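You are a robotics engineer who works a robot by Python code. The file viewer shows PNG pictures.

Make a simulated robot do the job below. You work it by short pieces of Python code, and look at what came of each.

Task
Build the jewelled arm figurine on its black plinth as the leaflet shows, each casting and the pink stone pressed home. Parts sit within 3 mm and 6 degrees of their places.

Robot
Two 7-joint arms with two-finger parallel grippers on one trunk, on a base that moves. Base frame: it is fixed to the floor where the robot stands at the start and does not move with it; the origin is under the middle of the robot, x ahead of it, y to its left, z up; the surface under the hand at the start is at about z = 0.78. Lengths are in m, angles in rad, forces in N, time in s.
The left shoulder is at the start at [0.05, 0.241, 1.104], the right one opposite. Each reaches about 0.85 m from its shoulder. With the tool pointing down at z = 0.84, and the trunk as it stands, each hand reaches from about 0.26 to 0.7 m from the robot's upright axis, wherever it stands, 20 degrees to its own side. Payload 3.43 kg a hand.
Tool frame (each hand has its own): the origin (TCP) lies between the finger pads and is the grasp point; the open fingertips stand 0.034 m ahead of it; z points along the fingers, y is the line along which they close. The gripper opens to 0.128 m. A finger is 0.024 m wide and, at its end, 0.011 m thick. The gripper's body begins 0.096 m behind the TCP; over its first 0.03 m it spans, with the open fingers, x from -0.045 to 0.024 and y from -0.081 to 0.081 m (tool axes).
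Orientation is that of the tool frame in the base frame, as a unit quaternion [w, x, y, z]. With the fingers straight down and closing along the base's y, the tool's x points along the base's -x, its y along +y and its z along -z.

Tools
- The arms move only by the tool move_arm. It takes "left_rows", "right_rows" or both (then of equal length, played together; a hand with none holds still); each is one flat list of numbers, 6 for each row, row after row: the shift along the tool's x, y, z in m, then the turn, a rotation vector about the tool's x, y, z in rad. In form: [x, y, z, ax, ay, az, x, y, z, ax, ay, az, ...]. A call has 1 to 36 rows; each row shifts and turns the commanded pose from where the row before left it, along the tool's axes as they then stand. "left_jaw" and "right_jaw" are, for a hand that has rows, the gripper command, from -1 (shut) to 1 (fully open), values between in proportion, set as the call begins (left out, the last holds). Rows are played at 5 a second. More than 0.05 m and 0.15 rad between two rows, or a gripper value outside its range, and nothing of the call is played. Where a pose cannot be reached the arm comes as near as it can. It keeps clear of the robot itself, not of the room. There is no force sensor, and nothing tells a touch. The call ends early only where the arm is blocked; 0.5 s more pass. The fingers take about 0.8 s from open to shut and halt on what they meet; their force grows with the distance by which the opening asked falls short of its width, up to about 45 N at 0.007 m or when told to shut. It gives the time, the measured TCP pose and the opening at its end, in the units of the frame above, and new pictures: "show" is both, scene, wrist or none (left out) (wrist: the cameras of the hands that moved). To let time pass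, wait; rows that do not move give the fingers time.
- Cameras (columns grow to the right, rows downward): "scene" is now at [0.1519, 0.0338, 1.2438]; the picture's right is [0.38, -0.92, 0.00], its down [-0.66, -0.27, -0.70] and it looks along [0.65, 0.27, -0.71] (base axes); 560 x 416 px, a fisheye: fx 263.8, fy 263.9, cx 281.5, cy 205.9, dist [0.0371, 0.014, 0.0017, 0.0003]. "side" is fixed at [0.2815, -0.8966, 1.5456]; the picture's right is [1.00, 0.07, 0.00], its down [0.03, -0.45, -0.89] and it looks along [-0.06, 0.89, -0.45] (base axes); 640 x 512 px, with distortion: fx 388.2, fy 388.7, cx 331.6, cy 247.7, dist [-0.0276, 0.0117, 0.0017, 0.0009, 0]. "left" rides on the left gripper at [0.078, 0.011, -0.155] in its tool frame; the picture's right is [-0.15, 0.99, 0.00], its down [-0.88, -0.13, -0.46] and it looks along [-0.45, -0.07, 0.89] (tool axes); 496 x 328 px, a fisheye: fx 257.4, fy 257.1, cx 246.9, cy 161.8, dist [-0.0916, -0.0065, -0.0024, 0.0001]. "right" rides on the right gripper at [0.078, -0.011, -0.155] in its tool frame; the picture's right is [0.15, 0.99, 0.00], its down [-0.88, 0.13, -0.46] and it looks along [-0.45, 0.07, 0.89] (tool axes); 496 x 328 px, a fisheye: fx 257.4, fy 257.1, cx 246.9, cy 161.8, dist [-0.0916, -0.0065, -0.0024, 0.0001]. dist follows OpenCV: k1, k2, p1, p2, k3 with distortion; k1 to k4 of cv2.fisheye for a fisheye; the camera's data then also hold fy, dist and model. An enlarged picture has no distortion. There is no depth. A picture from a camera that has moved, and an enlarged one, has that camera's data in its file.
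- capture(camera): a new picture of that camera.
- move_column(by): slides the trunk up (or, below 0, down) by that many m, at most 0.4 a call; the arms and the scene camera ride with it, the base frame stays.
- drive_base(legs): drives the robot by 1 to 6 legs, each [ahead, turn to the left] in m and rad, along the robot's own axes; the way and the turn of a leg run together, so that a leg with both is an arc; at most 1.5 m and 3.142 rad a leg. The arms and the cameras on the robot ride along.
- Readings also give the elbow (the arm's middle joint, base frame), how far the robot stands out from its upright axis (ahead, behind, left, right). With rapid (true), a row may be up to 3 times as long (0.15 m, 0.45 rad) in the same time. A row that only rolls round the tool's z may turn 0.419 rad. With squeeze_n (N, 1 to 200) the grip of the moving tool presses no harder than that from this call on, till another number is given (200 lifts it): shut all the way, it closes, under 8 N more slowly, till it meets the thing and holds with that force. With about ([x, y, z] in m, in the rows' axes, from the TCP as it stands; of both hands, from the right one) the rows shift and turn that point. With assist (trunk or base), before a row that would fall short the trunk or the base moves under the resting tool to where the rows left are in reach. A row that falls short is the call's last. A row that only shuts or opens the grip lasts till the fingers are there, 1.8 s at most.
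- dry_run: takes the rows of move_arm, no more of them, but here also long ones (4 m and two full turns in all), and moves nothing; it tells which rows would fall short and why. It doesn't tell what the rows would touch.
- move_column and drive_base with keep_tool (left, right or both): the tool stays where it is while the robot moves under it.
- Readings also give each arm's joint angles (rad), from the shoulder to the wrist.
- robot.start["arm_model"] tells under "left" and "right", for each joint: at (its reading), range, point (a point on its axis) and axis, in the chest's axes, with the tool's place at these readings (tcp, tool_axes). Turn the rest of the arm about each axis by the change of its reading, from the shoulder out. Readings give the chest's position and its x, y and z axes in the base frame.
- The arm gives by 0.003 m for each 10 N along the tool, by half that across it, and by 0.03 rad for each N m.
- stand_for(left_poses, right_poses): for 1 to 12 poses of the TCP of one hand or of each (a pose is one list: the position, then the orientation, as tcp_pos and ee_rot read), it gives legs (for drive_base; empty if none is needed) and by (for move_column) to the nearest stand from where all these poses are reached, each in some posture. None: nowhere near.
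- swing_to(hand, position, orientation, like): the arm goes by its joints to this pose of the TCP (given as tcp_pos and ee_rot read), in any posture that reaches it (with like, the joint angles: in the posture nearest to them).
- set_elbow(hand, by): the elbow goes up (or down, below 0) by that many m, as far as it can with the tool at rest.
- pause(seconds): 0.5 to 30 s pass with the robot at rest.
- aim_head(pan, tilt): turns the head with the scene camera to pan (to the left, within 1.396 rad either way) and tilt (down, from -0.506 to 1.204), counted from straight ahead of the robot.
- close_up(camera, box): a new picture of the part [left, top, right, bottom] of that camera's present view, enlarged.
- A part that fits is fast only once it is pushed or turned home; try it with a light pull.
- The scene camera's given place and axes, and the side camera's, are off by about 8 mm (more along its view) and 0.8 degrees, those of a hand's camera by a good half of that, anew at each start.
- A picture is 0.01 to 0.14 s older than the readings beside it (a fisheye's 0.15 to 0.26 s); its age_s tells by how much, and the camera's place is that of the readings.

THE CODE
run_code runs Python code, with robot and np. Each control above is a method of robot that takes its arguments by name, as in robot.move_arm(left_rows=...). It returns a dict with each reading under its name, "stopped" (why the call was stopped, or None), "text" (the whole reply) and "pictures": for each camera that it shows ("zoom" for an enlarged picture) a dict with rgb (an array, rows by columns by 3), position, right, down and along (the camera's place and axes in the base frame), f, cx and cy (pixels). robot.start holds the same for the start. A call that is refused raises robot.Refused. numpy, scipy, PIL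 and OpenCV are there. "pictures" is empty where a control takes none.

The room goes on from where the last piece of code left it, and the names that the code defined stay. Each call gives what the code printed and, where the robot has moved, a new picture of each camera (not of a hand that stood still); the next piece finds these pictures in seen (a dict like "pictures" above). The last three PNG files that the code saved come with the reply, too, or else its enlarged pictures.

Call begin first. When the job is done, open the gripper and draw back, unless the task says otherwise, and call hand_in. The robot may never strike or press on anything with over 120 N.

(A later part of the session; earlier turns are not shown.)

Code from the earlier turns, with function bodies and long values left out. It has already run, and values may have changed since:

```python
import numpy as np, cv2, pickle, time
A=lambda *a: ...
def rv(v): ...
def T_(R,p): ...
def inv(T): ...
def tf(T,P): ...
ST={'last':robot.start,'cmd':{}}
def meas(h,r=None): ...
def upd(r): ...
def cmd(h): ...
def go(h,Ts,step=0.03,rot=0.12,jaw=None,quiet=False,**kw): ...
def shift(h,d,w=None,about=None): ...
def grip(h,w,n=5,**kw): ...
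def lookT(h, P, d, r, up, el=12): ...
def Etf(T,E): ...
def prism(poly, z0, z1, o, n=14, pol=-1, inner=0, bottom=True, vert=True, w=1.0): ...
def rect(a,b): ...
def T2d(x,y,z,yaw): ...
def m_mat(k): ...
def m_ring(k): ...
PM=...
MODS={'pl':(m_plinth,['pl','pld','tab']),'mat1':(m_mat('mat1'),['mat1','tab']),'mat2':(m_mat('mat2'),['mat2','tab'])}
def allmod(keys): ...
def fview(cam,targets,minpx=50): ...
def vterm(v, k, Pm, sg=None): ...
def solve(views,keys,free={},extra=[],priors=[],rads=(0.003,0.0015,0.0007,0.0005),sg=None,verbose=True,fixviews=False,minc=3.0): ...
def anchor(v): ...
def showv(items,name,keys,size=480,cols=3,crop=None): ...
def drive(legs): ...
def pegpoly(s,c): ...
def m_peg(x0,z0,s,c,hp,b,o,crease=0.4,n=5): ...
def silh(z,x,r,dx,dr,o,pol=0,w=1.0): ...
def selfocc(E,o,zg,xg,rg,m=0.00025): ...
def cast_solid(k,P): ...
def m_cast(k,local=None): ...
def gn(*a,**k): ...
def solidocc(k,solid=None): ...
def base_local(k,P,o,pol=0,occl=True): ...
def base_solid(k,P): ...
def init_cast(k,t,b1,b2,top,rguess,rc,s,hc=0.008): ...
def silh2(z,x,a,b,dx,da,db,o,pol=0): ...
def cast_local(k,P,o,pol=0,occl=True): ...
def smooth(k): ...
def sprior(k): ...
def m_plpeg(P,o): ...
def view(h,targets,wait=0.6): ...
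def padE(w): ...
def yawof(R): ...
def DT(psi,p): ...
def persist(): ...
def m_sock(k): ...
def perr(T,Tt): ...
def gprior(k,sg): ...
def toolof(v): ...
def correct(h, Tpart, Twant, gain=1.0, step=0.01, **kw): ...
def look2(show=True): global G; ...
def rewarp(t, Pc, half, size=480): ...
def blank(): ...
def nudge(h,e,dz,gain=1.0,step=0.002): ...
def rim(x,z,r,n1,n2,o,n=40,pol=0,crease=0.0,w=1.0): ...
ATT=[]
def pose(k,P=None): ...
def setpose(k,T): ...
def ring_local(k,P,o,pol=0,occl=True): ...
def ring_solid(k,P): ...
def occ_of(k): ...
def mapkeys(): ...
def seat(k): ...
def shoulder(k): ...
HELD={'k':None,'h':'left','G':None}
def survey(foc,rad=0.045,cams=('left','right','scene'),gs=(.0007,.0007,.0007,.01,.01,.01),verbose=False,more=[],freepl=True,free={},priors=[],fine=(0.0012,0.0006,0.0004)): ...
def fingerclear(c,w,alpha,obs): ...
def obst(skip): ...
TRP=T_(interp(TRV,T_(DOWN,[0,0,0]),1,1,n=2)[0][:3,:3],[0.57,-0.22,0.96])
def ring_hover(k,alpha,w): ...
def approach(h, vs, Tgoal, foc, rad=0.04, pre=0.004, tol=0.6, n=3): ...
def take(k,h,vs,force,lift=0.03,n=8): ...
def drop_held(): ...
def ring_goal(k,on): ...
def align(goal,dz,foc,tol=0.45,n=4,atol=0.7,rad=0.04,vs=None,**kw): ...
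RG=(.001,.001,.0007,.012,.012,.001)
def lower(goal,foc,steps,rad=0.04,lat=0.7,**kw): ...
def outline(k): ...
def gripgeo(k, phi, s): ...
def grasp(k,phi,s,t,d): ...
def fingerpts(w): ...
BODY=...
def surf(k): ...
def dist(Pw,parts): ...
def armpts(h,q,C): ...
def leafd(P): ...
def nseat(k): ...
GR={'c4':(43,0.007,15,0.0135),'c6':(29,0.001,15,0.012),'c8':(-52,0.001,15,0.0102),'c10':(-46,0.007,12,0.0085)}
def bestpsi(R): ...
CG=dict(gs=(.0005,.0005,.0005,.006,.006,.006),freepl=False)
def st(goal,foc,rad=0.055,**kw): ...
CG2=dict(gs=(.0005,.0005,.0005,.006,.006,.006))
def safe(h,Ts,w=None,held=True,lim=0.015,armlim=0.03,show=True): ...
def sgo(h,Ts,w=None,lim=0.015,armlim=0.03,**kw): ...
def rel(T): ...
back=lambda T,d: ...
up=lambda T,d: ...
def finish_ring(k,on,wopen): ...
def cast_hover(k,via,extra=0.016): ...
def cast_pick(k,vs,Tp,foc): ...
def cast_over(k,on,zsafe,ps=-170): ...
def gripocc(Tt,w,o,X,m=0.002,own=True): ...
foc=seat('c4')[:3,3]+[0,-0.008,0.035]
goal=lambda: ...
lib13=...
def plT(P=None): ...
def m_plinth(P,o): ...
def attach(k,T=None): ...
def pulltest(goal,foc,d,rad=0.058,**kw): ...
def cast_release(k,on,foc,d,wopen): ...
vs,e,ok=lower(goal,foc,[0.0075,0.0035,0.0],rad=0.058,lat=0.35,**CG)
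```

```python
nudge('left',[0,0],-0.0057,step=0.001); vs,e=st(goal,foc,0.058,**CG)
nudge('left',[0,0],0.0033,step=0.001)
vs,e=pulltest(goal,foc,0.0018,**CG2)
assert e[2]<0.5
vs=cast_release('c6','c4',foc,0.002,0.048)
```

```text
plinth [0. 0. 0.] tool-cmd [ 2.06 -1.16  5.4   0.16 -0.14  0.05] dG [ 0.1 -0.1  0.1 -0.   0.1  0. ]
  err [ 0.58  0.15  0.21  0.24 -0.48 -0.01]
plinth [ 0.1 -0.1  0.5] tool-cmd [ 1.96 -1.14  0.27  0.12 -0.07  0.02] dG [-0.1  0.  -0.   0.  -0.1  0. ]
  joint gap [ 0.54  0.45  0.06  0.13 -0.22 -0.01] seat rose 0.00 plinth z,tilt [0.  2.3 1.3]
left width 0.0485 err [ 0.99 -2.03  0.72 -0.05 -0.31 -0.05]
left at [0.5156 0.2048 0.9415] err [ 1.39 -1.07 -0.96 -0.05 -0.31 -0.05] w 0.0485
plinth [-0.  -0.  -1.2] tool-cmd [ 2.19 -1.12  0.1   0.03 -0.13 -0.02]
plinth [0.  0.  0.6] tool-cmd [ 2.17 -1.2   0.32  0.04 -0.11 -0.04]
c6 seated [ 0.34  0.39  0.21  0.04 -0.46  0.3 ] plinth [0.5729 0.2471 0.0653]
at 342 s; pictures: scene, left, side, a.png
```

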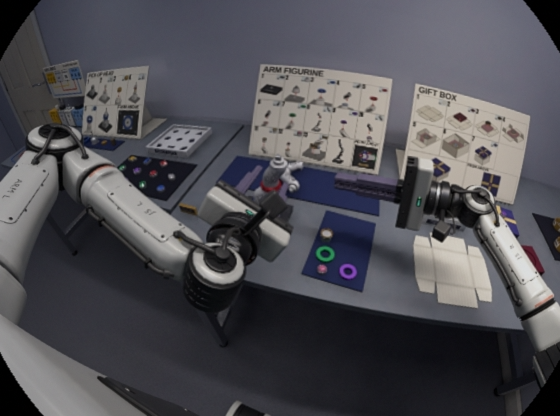

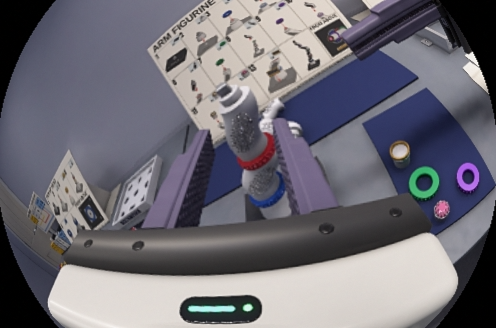

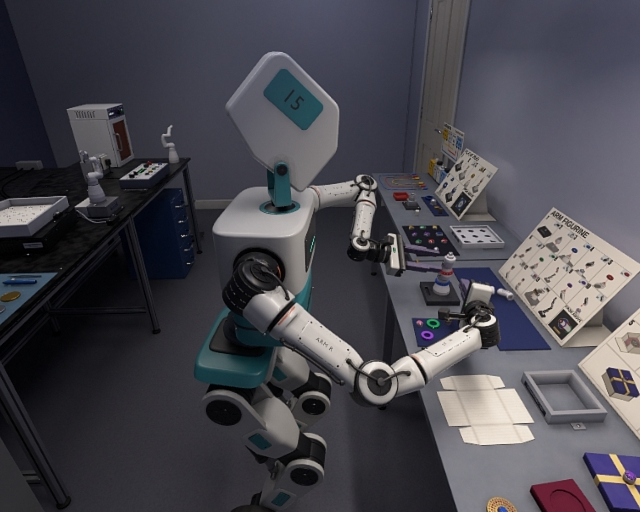

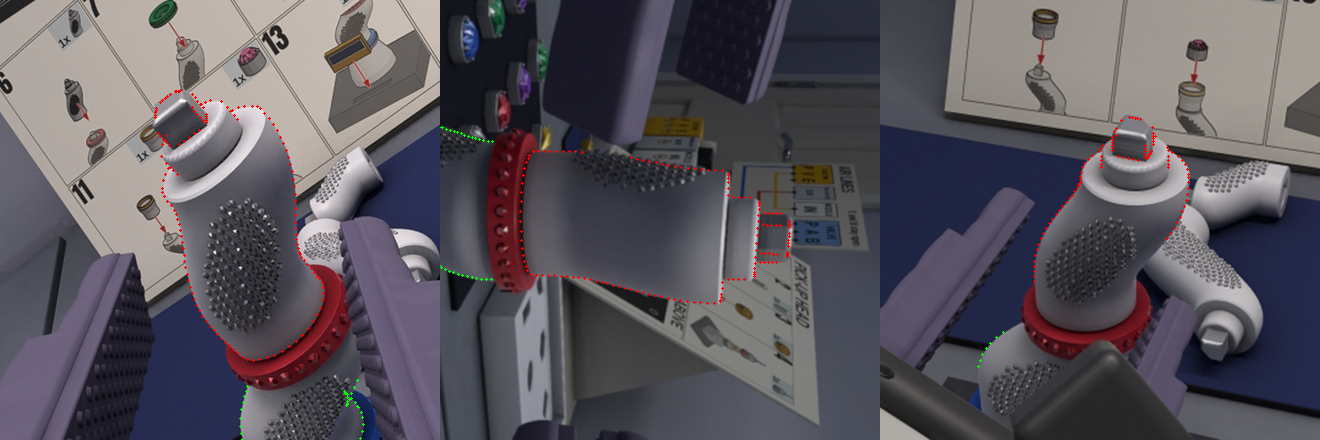

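```python
anchor(vs[0])
sgo('right',rel(TRP))
sgo('left',[T_(cmd('left')[:3,:3],cmd('left')[:3,3]+[0,0.02,0.08]),DT(-160,[0.48,0.25,1.03]),DT(-80,[0.44,0.17,1.03]),DT(0,[0.40,0.08,1.0])],lim=0.01)
drive([[0.135,0.0]])
c=pose('green')[:3,3]
print([(al,round(fingerclear(c,0.052,al,obst('green'))*1000)) for al in range(60,160,10)])
def ring_pick(k,psi,w):
    c=pose(k)[:3,3]
    sgo('left',[DT(psi,[c[0],c[1],0.97]),DT(psi,c+[0,0,0.064])],w=w)
    vs=survey(c,0.05,cams=('left',),freepl=False)
    vs=approach('left',vs,DT(psi,c+[0,0,0.034+0.0015]),c,tol=0.9)
    take(k,'left',vs,20)
    vs=survey((meas('left')@HELD['G'])[:3,3],0.04,cams=('left',),freepl=False,gs=(.001,.001,.0005,.01,.01,.001)); print(HELD['G'][:3,3])
    anchor(vs[0]); showv([(vs[0],0)],'a.png',[k],size=300); return vs
assert fingerclear(c,0.052,110,obst('green'))>0.008
vs=ring_pick('green',20,0.053)
```

```text
right hand-tower 106 arm-tower 314 low 0.871 leaflet 264 ik 0.000 jointmargin 0.32 [ 1.19  1.19 -0.96  1.91 -1.1   1.48 -2.36] every row is in reach
right at [ 0.4148 -0.2187  0.9612] err [-4.14 -1.99  1.2  -0.01  0.16 -0.36] w 0.003
left hand-tower 16 arm-tower 221 low 0.902 leaflet 326 ik 0.003 jointmargin 0.03 [ 2.11  0.48 -1.75  1.88  2.04 -1.51  1.34] every row is in reach
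left at [0.3996 0.0798 1.0005] err [-0.4  -0.2   0.5  -0.23 -0.11  0.34] w 0.0485
[0.1545, 0.0044, 0.005] [0.5366, 0.0811, 0.9986] [0.5534, -0.2157, 0.9605] [0.1568, -0.0002, 1.103]
[(60, 5), (70, 5), (80, 4), (90, 5), (100, 8), (110, 14), (120, 18), (130, 13), (140, 9), (150, 3)]
left hand-tower 40 arm-tower 109 low 0.816 leaflet 279 ik 0.000 jointmargin 0.50 [ 1.95  0.41 -2.04  2.01  1.78 -1.15  1.82] every row is in reach
left at [0.5239 0.0775 0.8523] err [-1.56  0.65  2.62 -0.02  0.11  0.04] w 0.0536
plinth [0. 0. 0.] tool-cmd [-1.21  1.63  3.41 -0.06  0.08 -0.05]
plinth [0. 0. 0.] tool-cmd [ 0.14 -0.53 -2.37  0.23 -0.22 -0.05]
plinth [0. 0. 0.] tool-cmd [ 0.51 -0.93 -2.67  0.26 -0.03 -0.09]
 off [ 0.37 -0.4  -0.3   0.03  0.19 -0.04]
left width 0.0375 err [ 1.78  0.31 -2.65  0.3   0.03 -0.12]
left at [0.5257 0.077  0.8508] err [-0.13  0.54 -0.07  0.04  0.05 -0.04] w 0.0375
plinth [0. 0. 0.] tool-cmd [-0.92  0.37 -0.24 -0.02  0.04  0.03] dG [ 0.1 -0.3 -0.1 -0.2 -0.2 -0. ]
[0.0002 0.0001 0.0351]
at 366 s; pictures: scene, right, left, side, a.png
```

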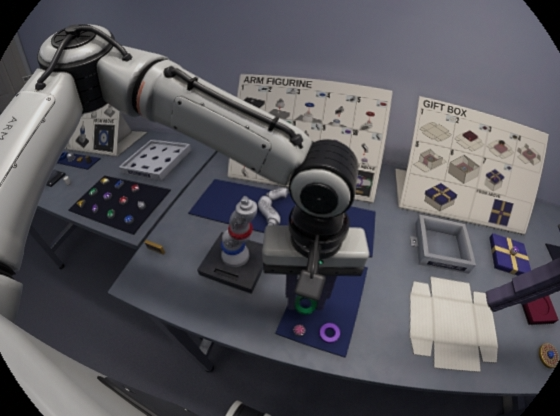

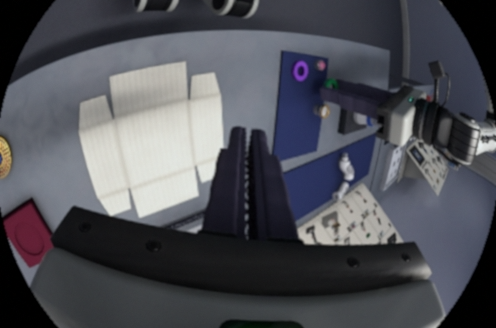

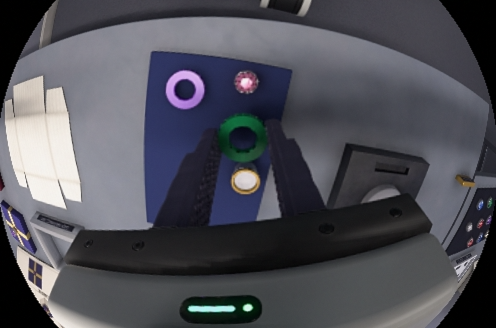

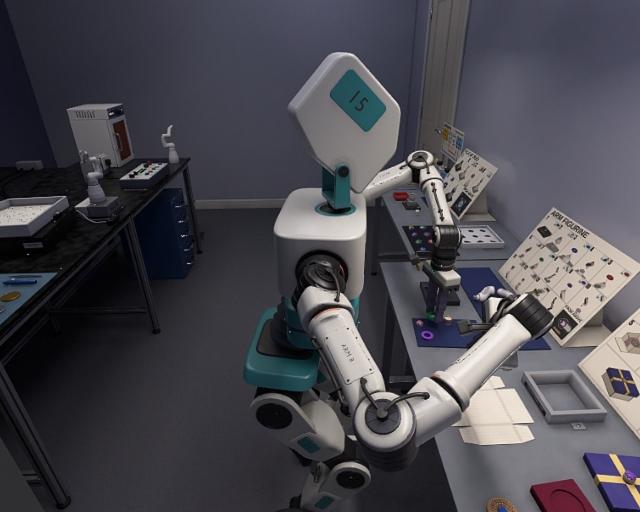

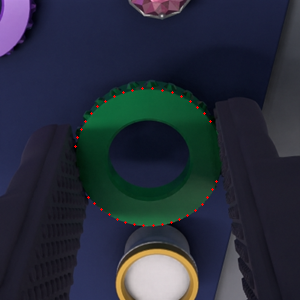

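```python
def column(by):
    r=upd(robot.move_column(by=by)); ST['cmd']={}; print('chest',r['chest position'],r['left_tcp_pos'],r['right_tcp_pos'],r['trunk travel left (down, up)'])
sgo('left',up(cmd('left'),0.12))
column(0.06)
sh=shoulder('c6')[:3,3]; print(sh)
sgo('left',[DT(0,[0.525,0.077,1.06]),DT(-86,[sh[0],sh[1],1.06]),DT(-86,sh+[0,0,0.035+0.025])],lim=0.004)
TRV=lookT('right',[0.578,0.22,0.945],(0.1,1,-0.35),0.32,(-1,0,0),el=19)
sgo('right',TRV)
vs,e=align(lambda:ring_goal('green','c6'),0.012,sh+[0,0,0.012],gs=RG,tol=0.7,n=3)
showv([(x,0) for x in vs],'a.png',['green','c6'],size=360)
```

```text
left hand-tower 41 arm-tower 120 low 0.831 leaflet 288 ik 0.000 jointmargin 0.50 [ 2.14  0.46 -1.85  1.95  2.05 -1.39  1.72] every row is in reach
left at [0.5267 0.0776 0.971 ] err [ 1.8   0.77  0.37  0.06  0.01 -0.06] w 0.0375
chest [0.1584, 0.0006, 1.1624] [0.5259, 0.0777, 1.0298] [0.5551, -0.2153, 1.0176] [-0.334, 0.067]
[0.5808 0.2076 0.954 ]
left hand-tower 16 arm-tower 219 low 0.979 leaflet 306 ik 0.000 jointmargin 0.31 [ 1.91  0.83 -1.7   1.91  1.82 -1.61 -0.44] every row is in reach
left at [0.5807 0.2074 1.0146] err [-0.06 -0.16  0.57 -0.07 -0.41  0.13] w 0.0375
right hand-tower 101 arm-tower 311 low 0.949 leaflet 272 ik 0.000 jointmargin 0.56 [ 0.98  0.54 -1.03  1.68 -1.19  0.87 -2.32] every row is in reach
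right at [0.62   0.0651 1.0007] err [ 1.86 -1.82  1.33  0.11  0.04  0.27] w 0.003
plinth [0.1 0.2 0.5] tool-cmd [ 0.18  0.04  0.56 -0.43  0.14  0.05] dG [-0.2 -0.   0.3  0.1  0.7 -0. ]
  err [ 0.08 -0.41 25.26 -0.24  0.27 -0.  ]
plinth [ 0.   0.  -0.7] tool-cmd [ 0.11  1.14  0.4  -0.43  0.16  0.05] dG [ 0.  -0.   0.1 -0.  -0.  -0. ]
  err [-0.09  0.99 11.71 -0.29  0.27 -0.  ]
plinth [-0.   0.   0.4] tool-cmd [ 0.43  0.76  0.99 -0.41  0.15  0.04] dG [ 0.   0.  -0.2  0.   0.  -0. ]
  err [ 0.34 -0.12 12.76 -0.26  0.26 -0.  ]
at 379 s; pictures: scene, right, left, side, a.png
```

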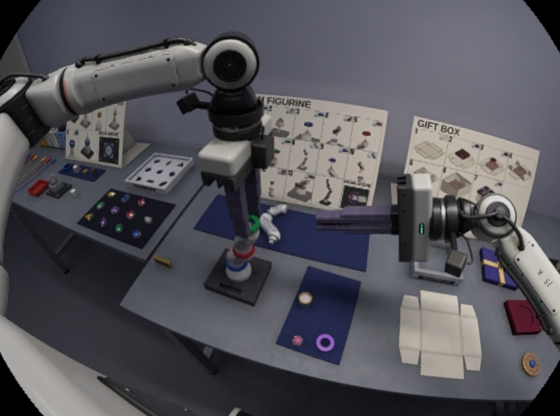

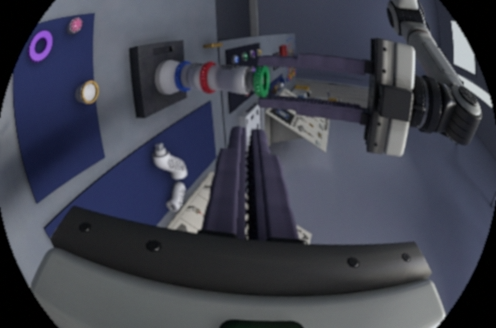

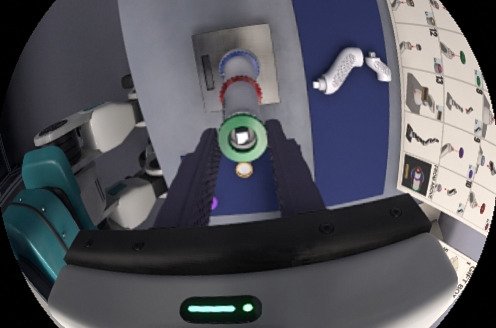

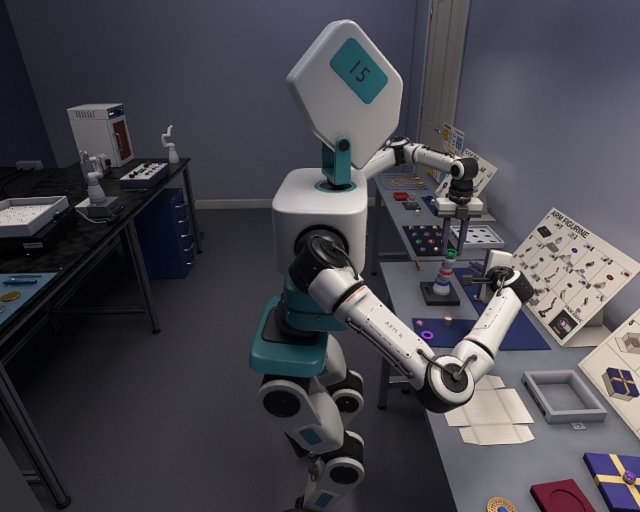

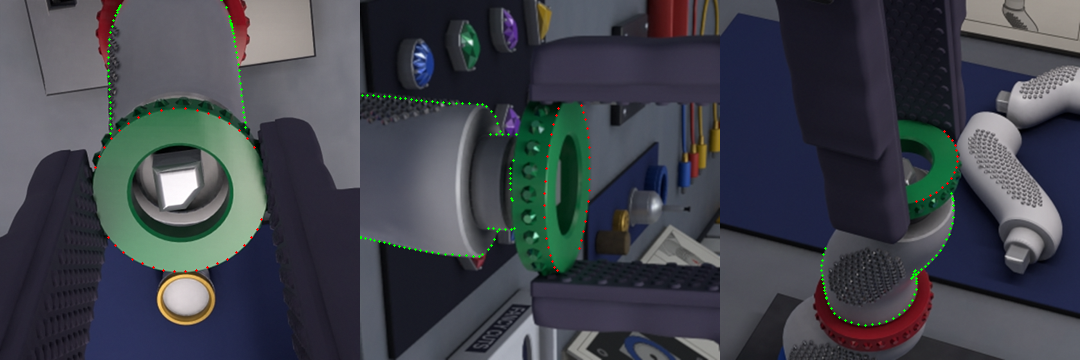

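```python
vs=finish_ring('green','c6',0.056)
anchor(vs[0])
g,w=grasp('c8',*GR['c8']); Tp=pose('c8')@g
safe('left',[DT(-86,[0.58,0.21,1.07]),DT(-10,[0.66,0.24,1.07]),DT(55,[0.70,0.24,1.03]),back(Tp,0.12),Tp],w=w+0.016)
```

```text
plinth [ 0.   0.  -0.3] tool-cmd [ 0.87  0.76  0.36 -0.42  0.17  0.06] dG [ 0.  -0.1  0.2  0.  -0.  -0. ]
  want 9.2 err [ 0.5  -0.04  8.41 -0.3   0.3  -0.  ]
plinth [-0.1 -0.1  0.7] tool-cmd [ 0.79  1.14  0.41 -0.39  0.15  0.08] dG [-0.   0.   0.   0.   0.1 -0. ]
  want 5.0 err [ 0.21  0.49  5.01 -0.15  0.33  0.  ]
plinth [ 0.1  0.1 -0.1] tool-cmd [ 1.07  1.23  0.68 -0.39  0.13  0.06] dG [ 0.1  0.  -0.2  0.   0.4 -0. ]
  want -0.5 err [ 0.3   0.25 -0.03  0.25  0.38  0.  ]
left width 0.0564 err [ 0.46  0.98  1.93 -0.32 -0.01  0.05]
left at [0.5793 0.2073 1.0396] err [-0.84  0.38  1.03 -0.32 -0.01  0.05] w 0.0564
plinth [-0.  -0.1  0.1] tool-cmd [-0.57  1.11  0.69 -0.41  0.1   0.04]
green [-0.4692  0.2066 -0.0787 -5.6061  4.1899  0.    ]
left hand-tower 23 arm-tower 62 low 0.787 leaflet 78 ik 0.000 jointmargin 0.28 [ 1.68  0.48 -2.12  1.39  1.5  -1.17  1.9 ] every row is in reach
at 387 s; pictures: scene, left, side, a.png
```

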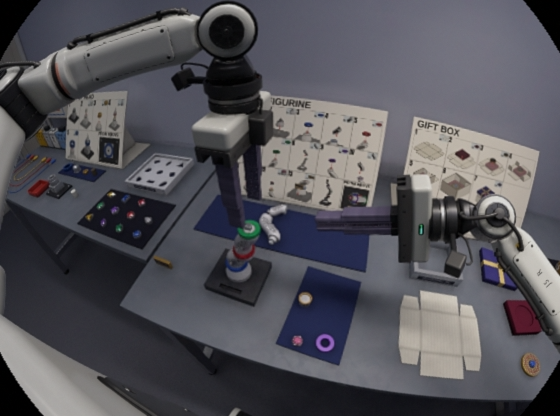

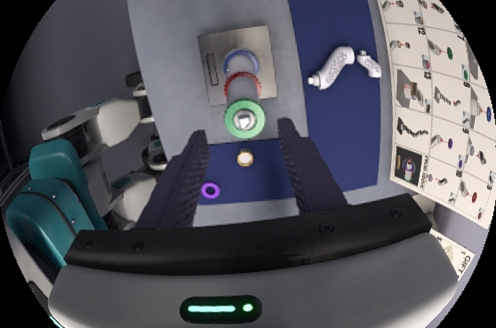

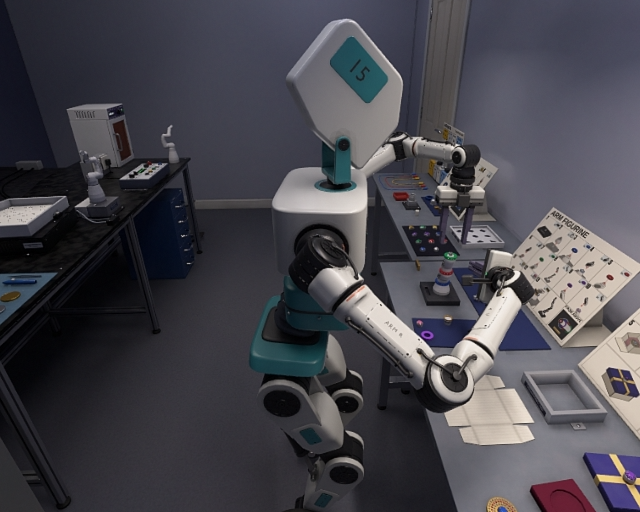

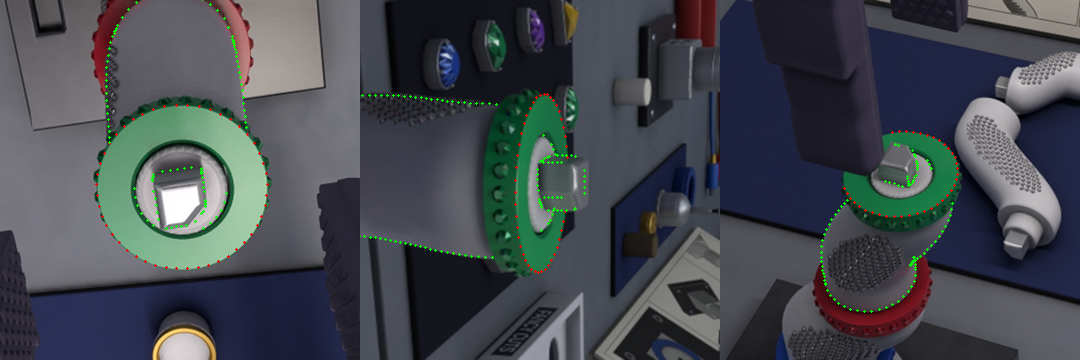

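```python
for k in ['c4','c6','c8','c10']: PM[k+'_s'][5]=0.009
print('pick pose clearance',dist(tf(Tp,BODY),[(k,pose(k)) for k in ATT]))
sgo('right',rel(up(TRP,0.05)))
vs,Tp,foc=cast_hover('c8',[DT(-86,[0.58,0.21,1.07]),DT(-10,[0.66,0.24,1.07]),DT(55,[0.70,0.24,1.03])])
print(ST['last']['left_elbow'])
showv([(vs[0],0)],'a.png',['c8','c10'],size=400)
```

```text
pick pose clearance 0.023244997504457802
right hand-tower 109 arm-tower 319 low 0.953 leaflet 277 ik 0.000 jointmargin 0.52 [ 1.17  1.16 -0.95  1.89 -1.12  1.49 -2.38] every row is in reach
right at [ 0.5659 -0.2145  1.01  ] err [-0.1  -0.26  0.    0.15 -0.16  0.12] w 0.003
left hand-tower 23 arm-tower 93 low 0.831 leaflet 108 ik 0.000 jointmargin 0.29 [ 1.76  0.49 -2.1   1.46  1.54 -1.24  1.92] every row is in reach
left at [0.7154 0.2252 0.8696] err [ 1.34 -0.01  2.81  0.15 -0.14 -0.25] w 0.0423
plinth [0. 0. 0.] tool-cmd [ 1.1   1.23  2.76 -0.   -0.12 -0.22]
[0.4831, 0.3778, 1.2076]
at 396 s; pictures: scene, right, left, side, a.png
```

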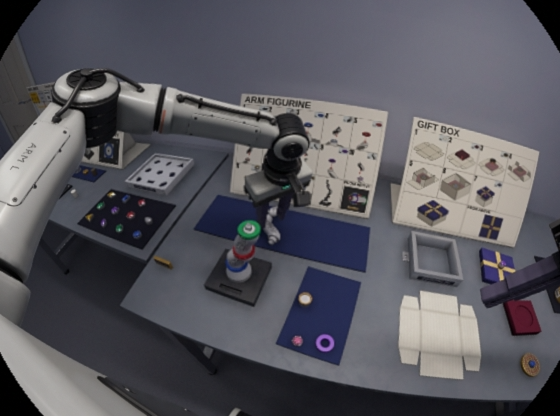

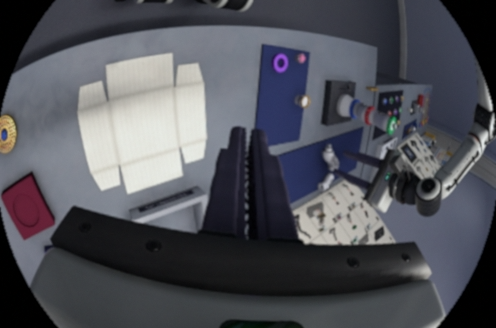

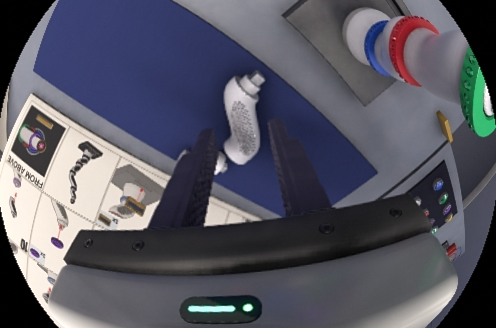

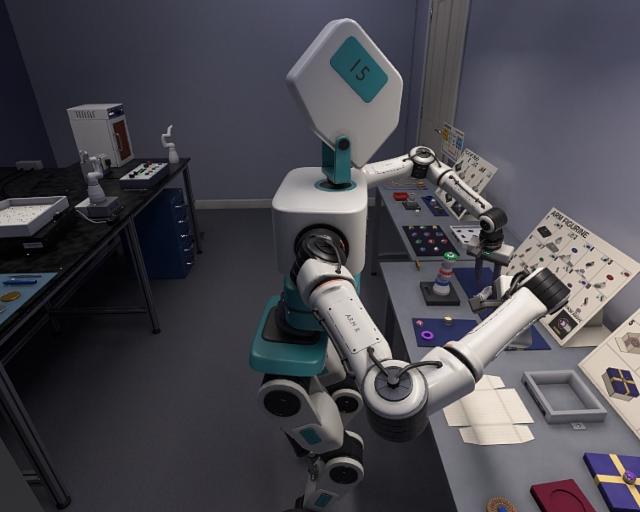

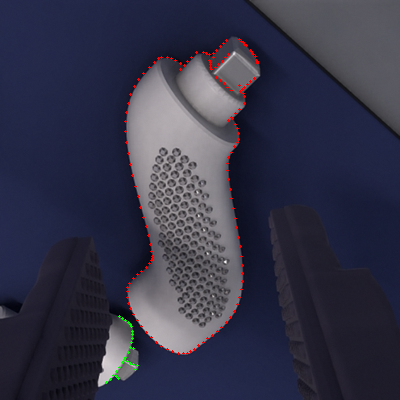

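```python
vs=cast_pick('c8',vs,Tp,foc)
sgo('left',[shift('left',[0,0.0,0.16]),DT(20,[0.69,0.33,1.07])])
drive([[-0.135,0]])
```

```text
plinth [0. 0. 0.] tool-cmd [ 1.05  0.09 -2.82  0.09 -0.03  0.27]
plinth [0. 0. 0.] tool-cmd [ 2.23 -0.43 -2.18  0.18 -0.05  0.54]
 off [ 1.18 -0.5   0.64  0.09 -0.02  0.27]
plinth [0. 0. 0.] tool-cmd [ 1.95 -0.2  -2.48  0.27 -0.1   0.33]
 off [-0.27  0.24 -0.3   0.09 -0.04 -0.21]
left width 0.0262 err [ 1.6  -0.01 -2.31  0.29 -0.36  0.32]
left at [0.7192 0.2344 0.8645] err [-1.45 -0.51  1.47  0.02 -0.01  0.02] w 0.0262
plinth [0. 0. 0.] tool-cmd [-1.6  -1.37  1.12 -0.03  0.04 -0.02] dG [-0.7  1.6  0.4 -0.4  0.2 -1.6]
left hand-tower 35 arm-tower 105 low 0.841 leaflet 102 ik 0.000 jointmargin 0.32 [ 2.06  0.78 -1.9   1.28  1.89 -1.69  0.81] every row is in reach
left at [0.6892 0.3311 1.0711] err [-0.8   1.1   1.1   0.21  0.15  0.15] w 0.0262
[0.0245, 0.0022, 0.006] [0.5556, 0.3322, 1.0713] [0.4341, -0.2141, 1.011] [0.0245, -0.0004, 1.1644]
at 410 s; pictures: scene, right, left, side, a.png
```

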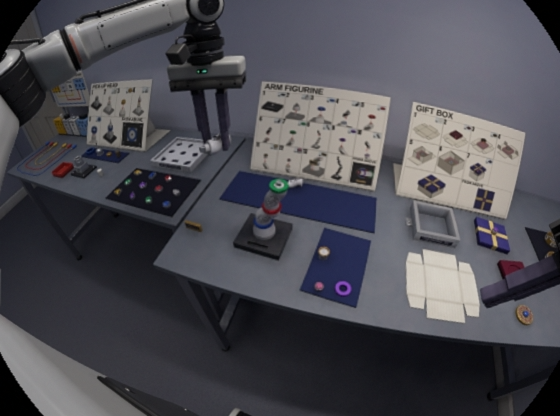

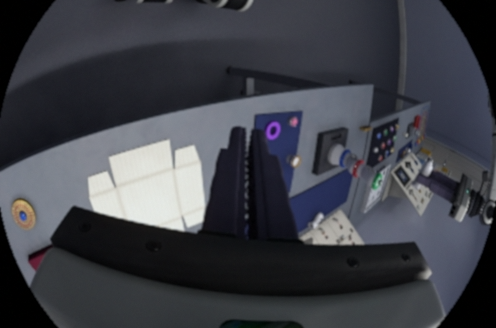

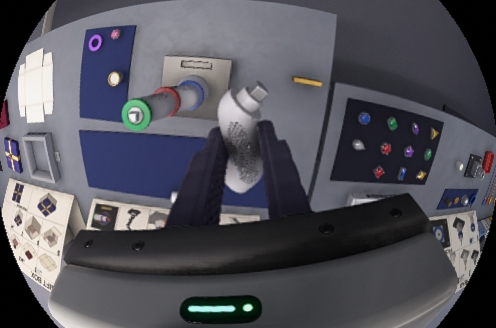

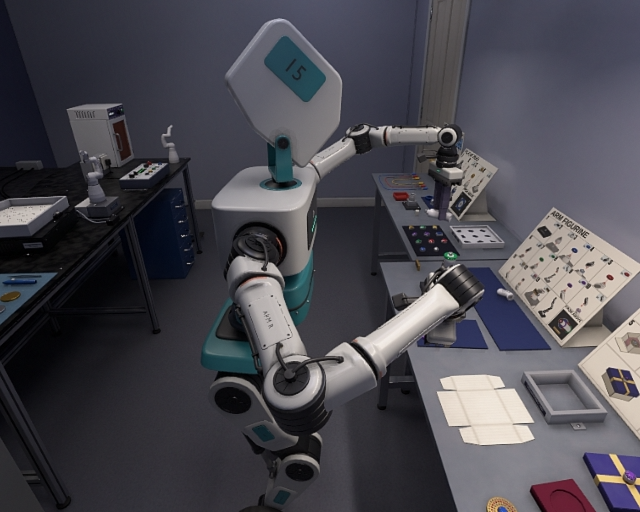

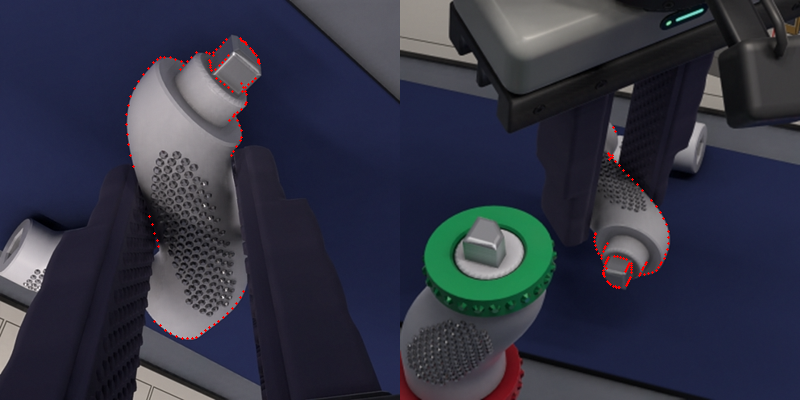

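```python
cast_over('c8','c6',1.08,ps=-135)
TRV0=lookT('right',[0.578,0.22,0.975],(0.25,1,-0.15),0.32,(-1,0,0),el=19)
sgo('right',TRV0)
foc=seat('c6')[:3,3]+[0,0.018,0.05]
vs=survey(foc,0.065,gs=(.001,.001,.001,.02,.02,.02),fine=(0.002,0.0012,0.0006,0.0004),verbose=True)
print(perr(pose('c8'),seat('c6')))
showv([(x,0) for x in vs],'a.png',['c8','c6','green'],size=440)
```

```text
left hand-tower 28 arm-tower 207 low 0.963 leaflet 326 ik 0.000 jointmargin 0.11 [ 1.46  1.22 -1.81  2.36 -0.22 -1.   -0.53] every row is in reach
left at [0.5567 0.2302 1.0363] err [ 0.26 -1.93 -0.36 -0.38  0.12  0.18] w 0.0261
right hand-tower 103 arm-tower 313 low 0.930 leaflet 294 ik 0.000 jointmargin 0.34 [ 0.95  0.39 -0.9   1.28 -1.    0.88 -2.66] every row is in reach
right at [0.5927 0.0568 0.9974] err [-1.01  1.45 -3.05  0.08 -0.12  0.05] w 0.003
edges 1945 median |res| mm 0.128 within .25mm 0.79
 view 0 left vs reading [ 1.1 -0.   1.   0.3 -2.7  0.3] sd [0.09 0.06 0.13 0.31 0.4  0.41]
 view 1 right vs reading [-1.7  1.2  0.4 -1.9 -0.1  1.5] sd [0.07 0.05 0.06 0.26 0.25 0.22]
 view 2 scene [ 0.1 -0.  -0.  -0.  -0.2  0.1] sd [0.14 0.14 0.08 0.19 0.2  0.16]
  pl [572.9  247.2   64.71] sd [0.04 0.04 0.71]
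  c8_p [  0.03   0.48   0.11  15.4    3.5  -18.22] sd [0.07 0.09 0.05 2.89 0.75 4.13]
plinth [-0.1 -0.1 -1.2] tool-cmd [ 0.63 -0.45  0.85 -0.36  0.18  0.03] dG [ 0.1 -0.   0.6 -1.3 -0.2  0.5]
[ 1.2356 -0.6122 35.8518 -0.1343 -0.7112 -0.9288]
at 422 s; pictures: scene, right, left, side, a.png
```

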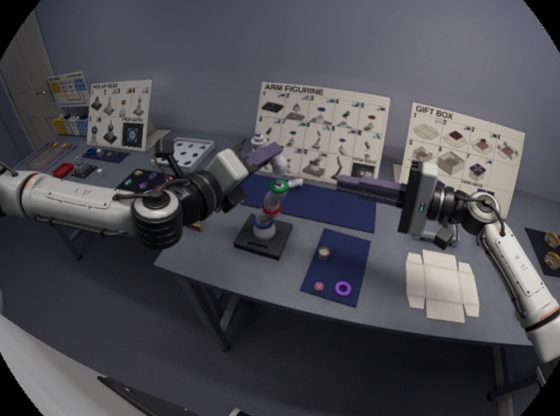

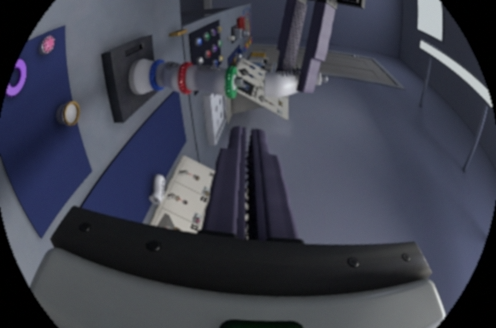

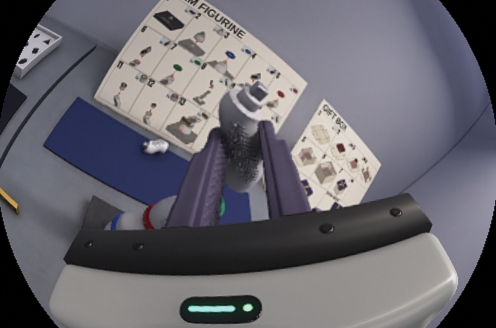

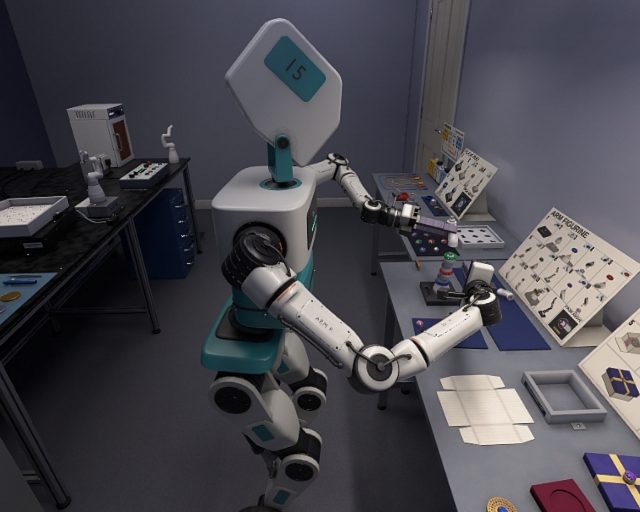

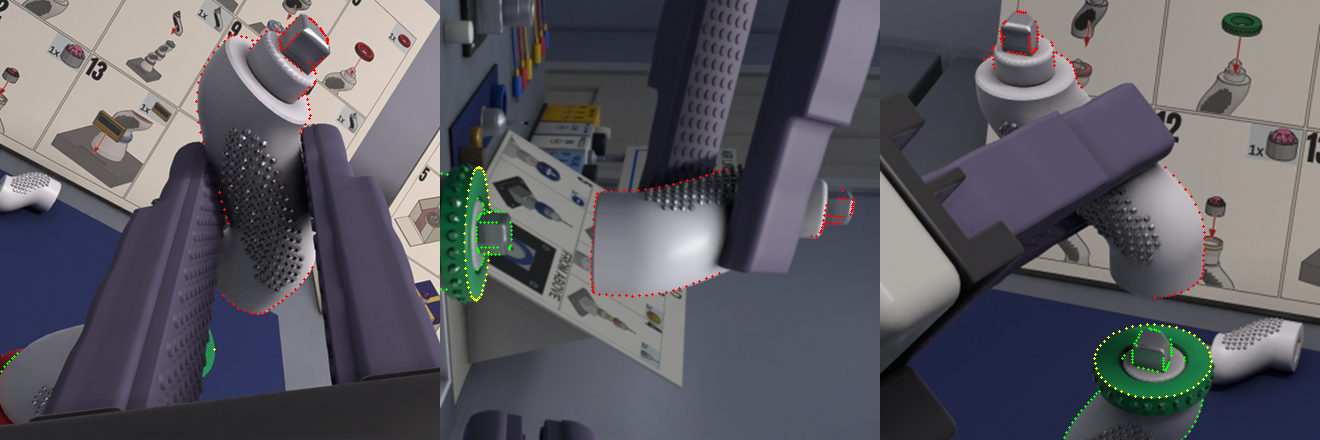

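```python
foc=seat('c6')[:3,3]+[0,0.018,0.035]
goal=lambda:seat('c6')
correct('left',pose('c8'),up(goal(),0.017),step=0.005)
vs,e=align(goal,0.012,foc,rad=0.062,atol=0.7,tol=0.7,n=4,**CG)
ok=False
if np.hypot(*e[:2])<1.3:
    vs,e,ok=lower(goal,foc,[0.0098,0.006],rad=0.062,lat=0.35,**CG)
showv([(x,0) for x in vs],'a.png',['c8','c6','green'],size=400)
```

```text
plinth [0. 0. 0.] tool-cmd [ 0.5  -0.29  0.1  -0.14  0.08  0.12] dG [ 0.1 -0.  -0.1  0.   0.1  0. ]
  err [-0.15  0.46 16.27  0.24 -0.16  0.22]
plinth [0. 0. 0.] tool-cmd [ 0.87 -1.05  0.11 -0.15  0.07  0.08] dG [-0.  -0.1  0.1  0.2  0.  -0.1]
  err [ 0.45 -0.66 11.93  0.21 -0.01  0.33]
plinth [0. 0. 0.] tool-cmd [ 1.17 -1.56  0.16 -0.15  0.05  0.08] dG [ 0. -0.  0.  0. -0. -0.]
  err [ 0.43 -0.67 12.04  0.22  0.01  0.34]
plinth [0. 0. 0.] tool-cmd [ 2.33 -0.5   1.04 -0.15  0.04  0.11] dG [ 0.   0.1 -0.2 -0.1 -0.   0. ]
  err [ 1.09  0.9  12.97  0.24 -0.06  0.31]
plinth [0. 0. 0.] tool-cmd [ 2.03 -1.21  0.31 -0.16  0.08  0.07] dG [-0. -0.  0. -0. -0. -0.]
  err [-0.3  -0.74 11.24  0.22 -0.02  0.25]
plinth [0. 0. 0.] tool-cmd [ 2.03 -0.52  0.44 -0.16  0.06  0.11] dG [ 0.1 -0.1 -0.1 -0.   0.   0.1]
  want 9.799999999999999 err [-0.21  0.32  9.94  0.27 -0.06  0.28]
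plinth [0. 0. 0.] tool-cmd [ 1.22 -0.39  1.75 -0.33 -0.23  0.13] dG [-0.1  0.   0.2 -0.2 -0.2  0. ]
  want 6.0 err [-0.54  0.09  7.41  0.07 -0.38  0.05]
at 431 s; pictures: scene, left, side, a.png
```

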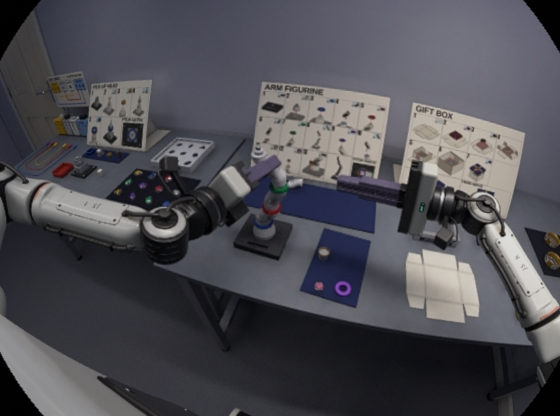

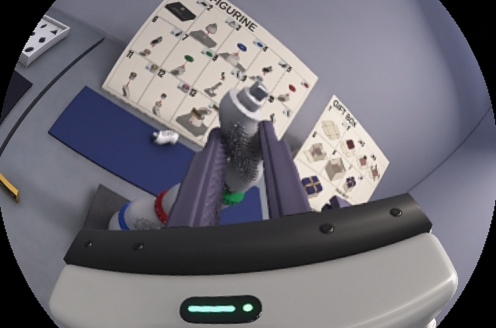

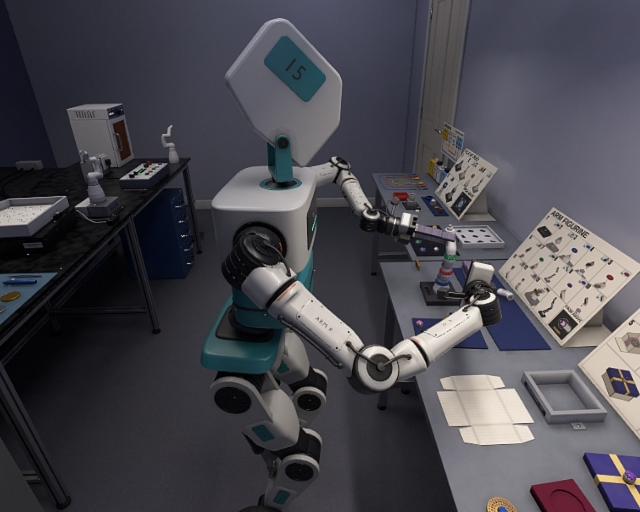

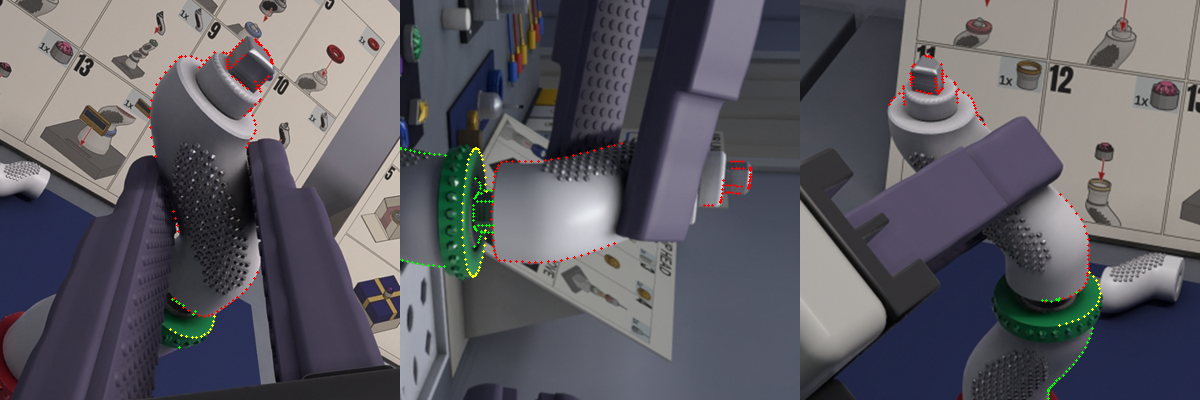

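```python
nudge('left',[-0.6,0],-0.001,step=0.001); vs,e=st(goal,foc,0.062,**CG)
showv([(vs[1],0)],'a.png',['c8','c6','green'],size=300)
```

```text
plinth [0. 0. 0.] tool-cmd [ 1.46 -0.58 -0.05 -0.16  0.08  0.12] dG [ 0.1  0.1 -0.4  0.1  0.1  0. ]
  err [-0.24  0.1   4.6   0.27 -0.09  0.14]
at 432 s; pictures: scene, side, a.png
```

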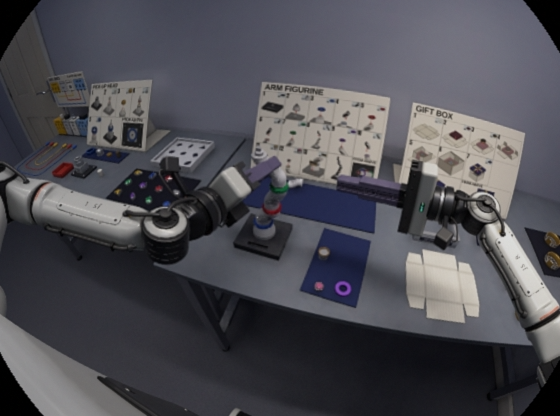

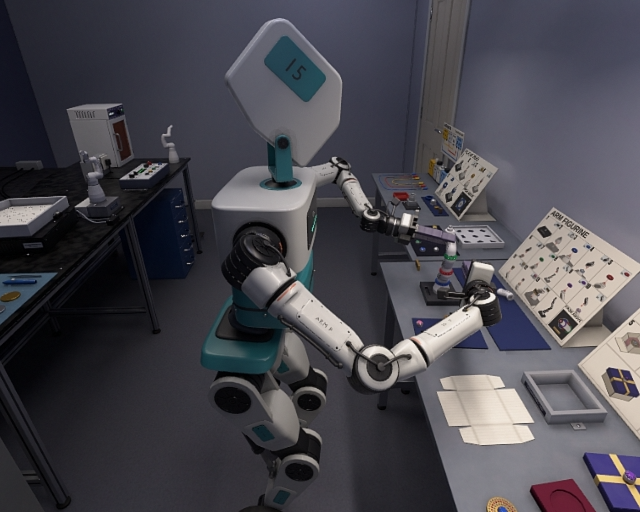

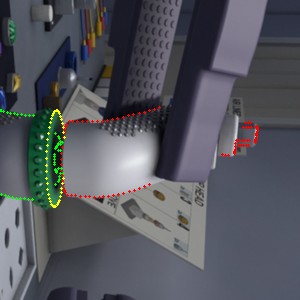

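```python
nudge('left',[0,0],-0.0048,step=0.001); vs,e=st(goal,foc,0.062,**CG)
nudge('left',[0,0],-0.003,step=0.001); vs,e=st(goal,foc,0.062,**CG)
nudge('left',[0,0],0.003,step=0.001)
vs,e=pulltest(goal,foc,0.0018,rad=0.062,**CG2)
showv([(vs[1],0),(vs[2],0)],'a.png',['c8','c6','green'],size=400)
```

```text
plinth [0. 0. 0.] tool-cmd [ 1.75 -0.39  0.3  -0.69  0.25  0.05] dG [-0.  -0.1  0.3  0.2  0.1 -0.1]
  err [ 0.16 -0.1   0.17 -0.3   0.15  0.28]
plinth [0. 0. 0.] tool-cmd [ 1.64 -0.43  3.19 -0.74  0.12  0.08] dG [ 0.   0.  -0.1  0.  -0.   0. ]
  err [ 0.11 -0.13  0.17 -0.33  0.06  0.34]
plinth [0.1 0.2 1.9] tool-cmd [ 1.95 -0.65 -1.52 -0.6   0.34  0.01] dG [-0.1  0.1  0.1  0.  -0.  -0.1]
  joint gap [ 0.21  0.01  0.2  -0.49  0.33  0.16] seat rose -0.10 plinth z,tilt [0.1 0.6 3.7]
at 438 s; pictures: scene, left, side, a.png
```

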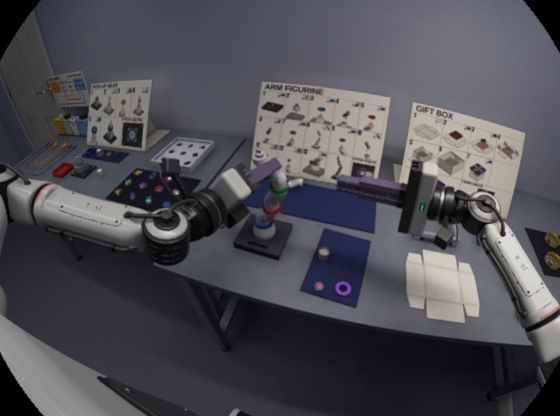

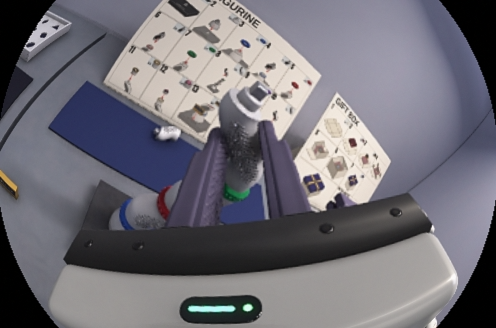

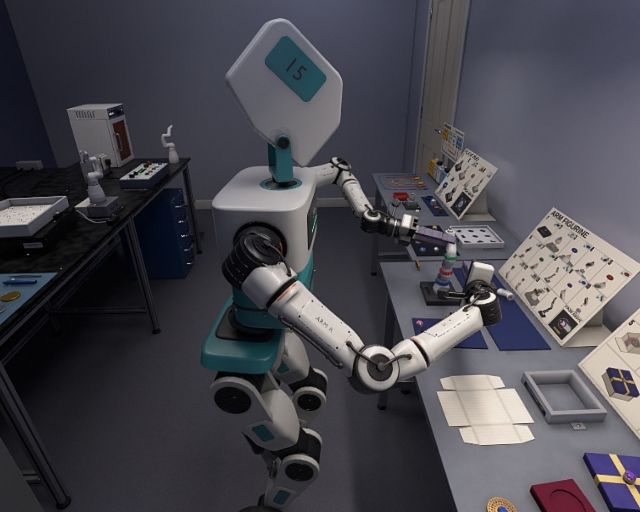

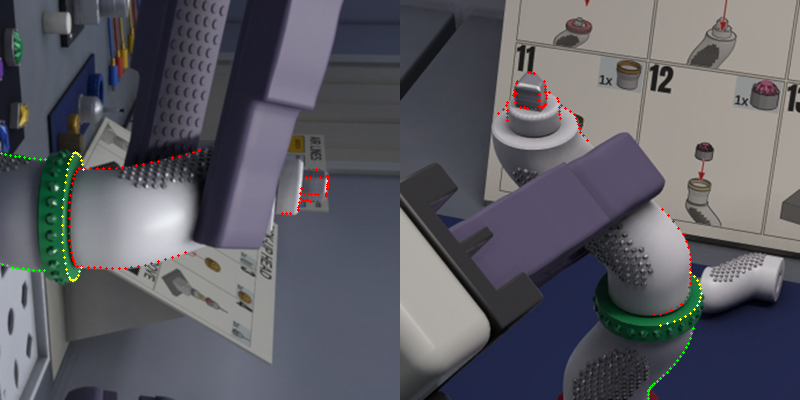

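```python
vs=cast_release('c8','c6',foc,0.0018,0.043)
```

```text
left width 0.043 err [ 1.18 -1.74 -0.98 -0.14  0.05  0.07]
left at [0.5119 0.236  1.0085] err [ 1.38 -1.92 -1.32 -0.14  0.05  0.07] w 0.043
plinth [ 0.   0.  -4.1] tool-cmd [ 2.25 -1.6   0.45 -0.22  0.28  0.04]
plinth [0.  0.2 0.1] tool-cmd [ 2.18 -1.43  0.92 -0.23  0.31 -0.01]
c8 seated [ 0.08  0.03  0.25 -0.54  0.26  0.43] plinth [0.5731 0.2475 0.0626]
at 443 s; pictures: scene, left, side, a.png
```

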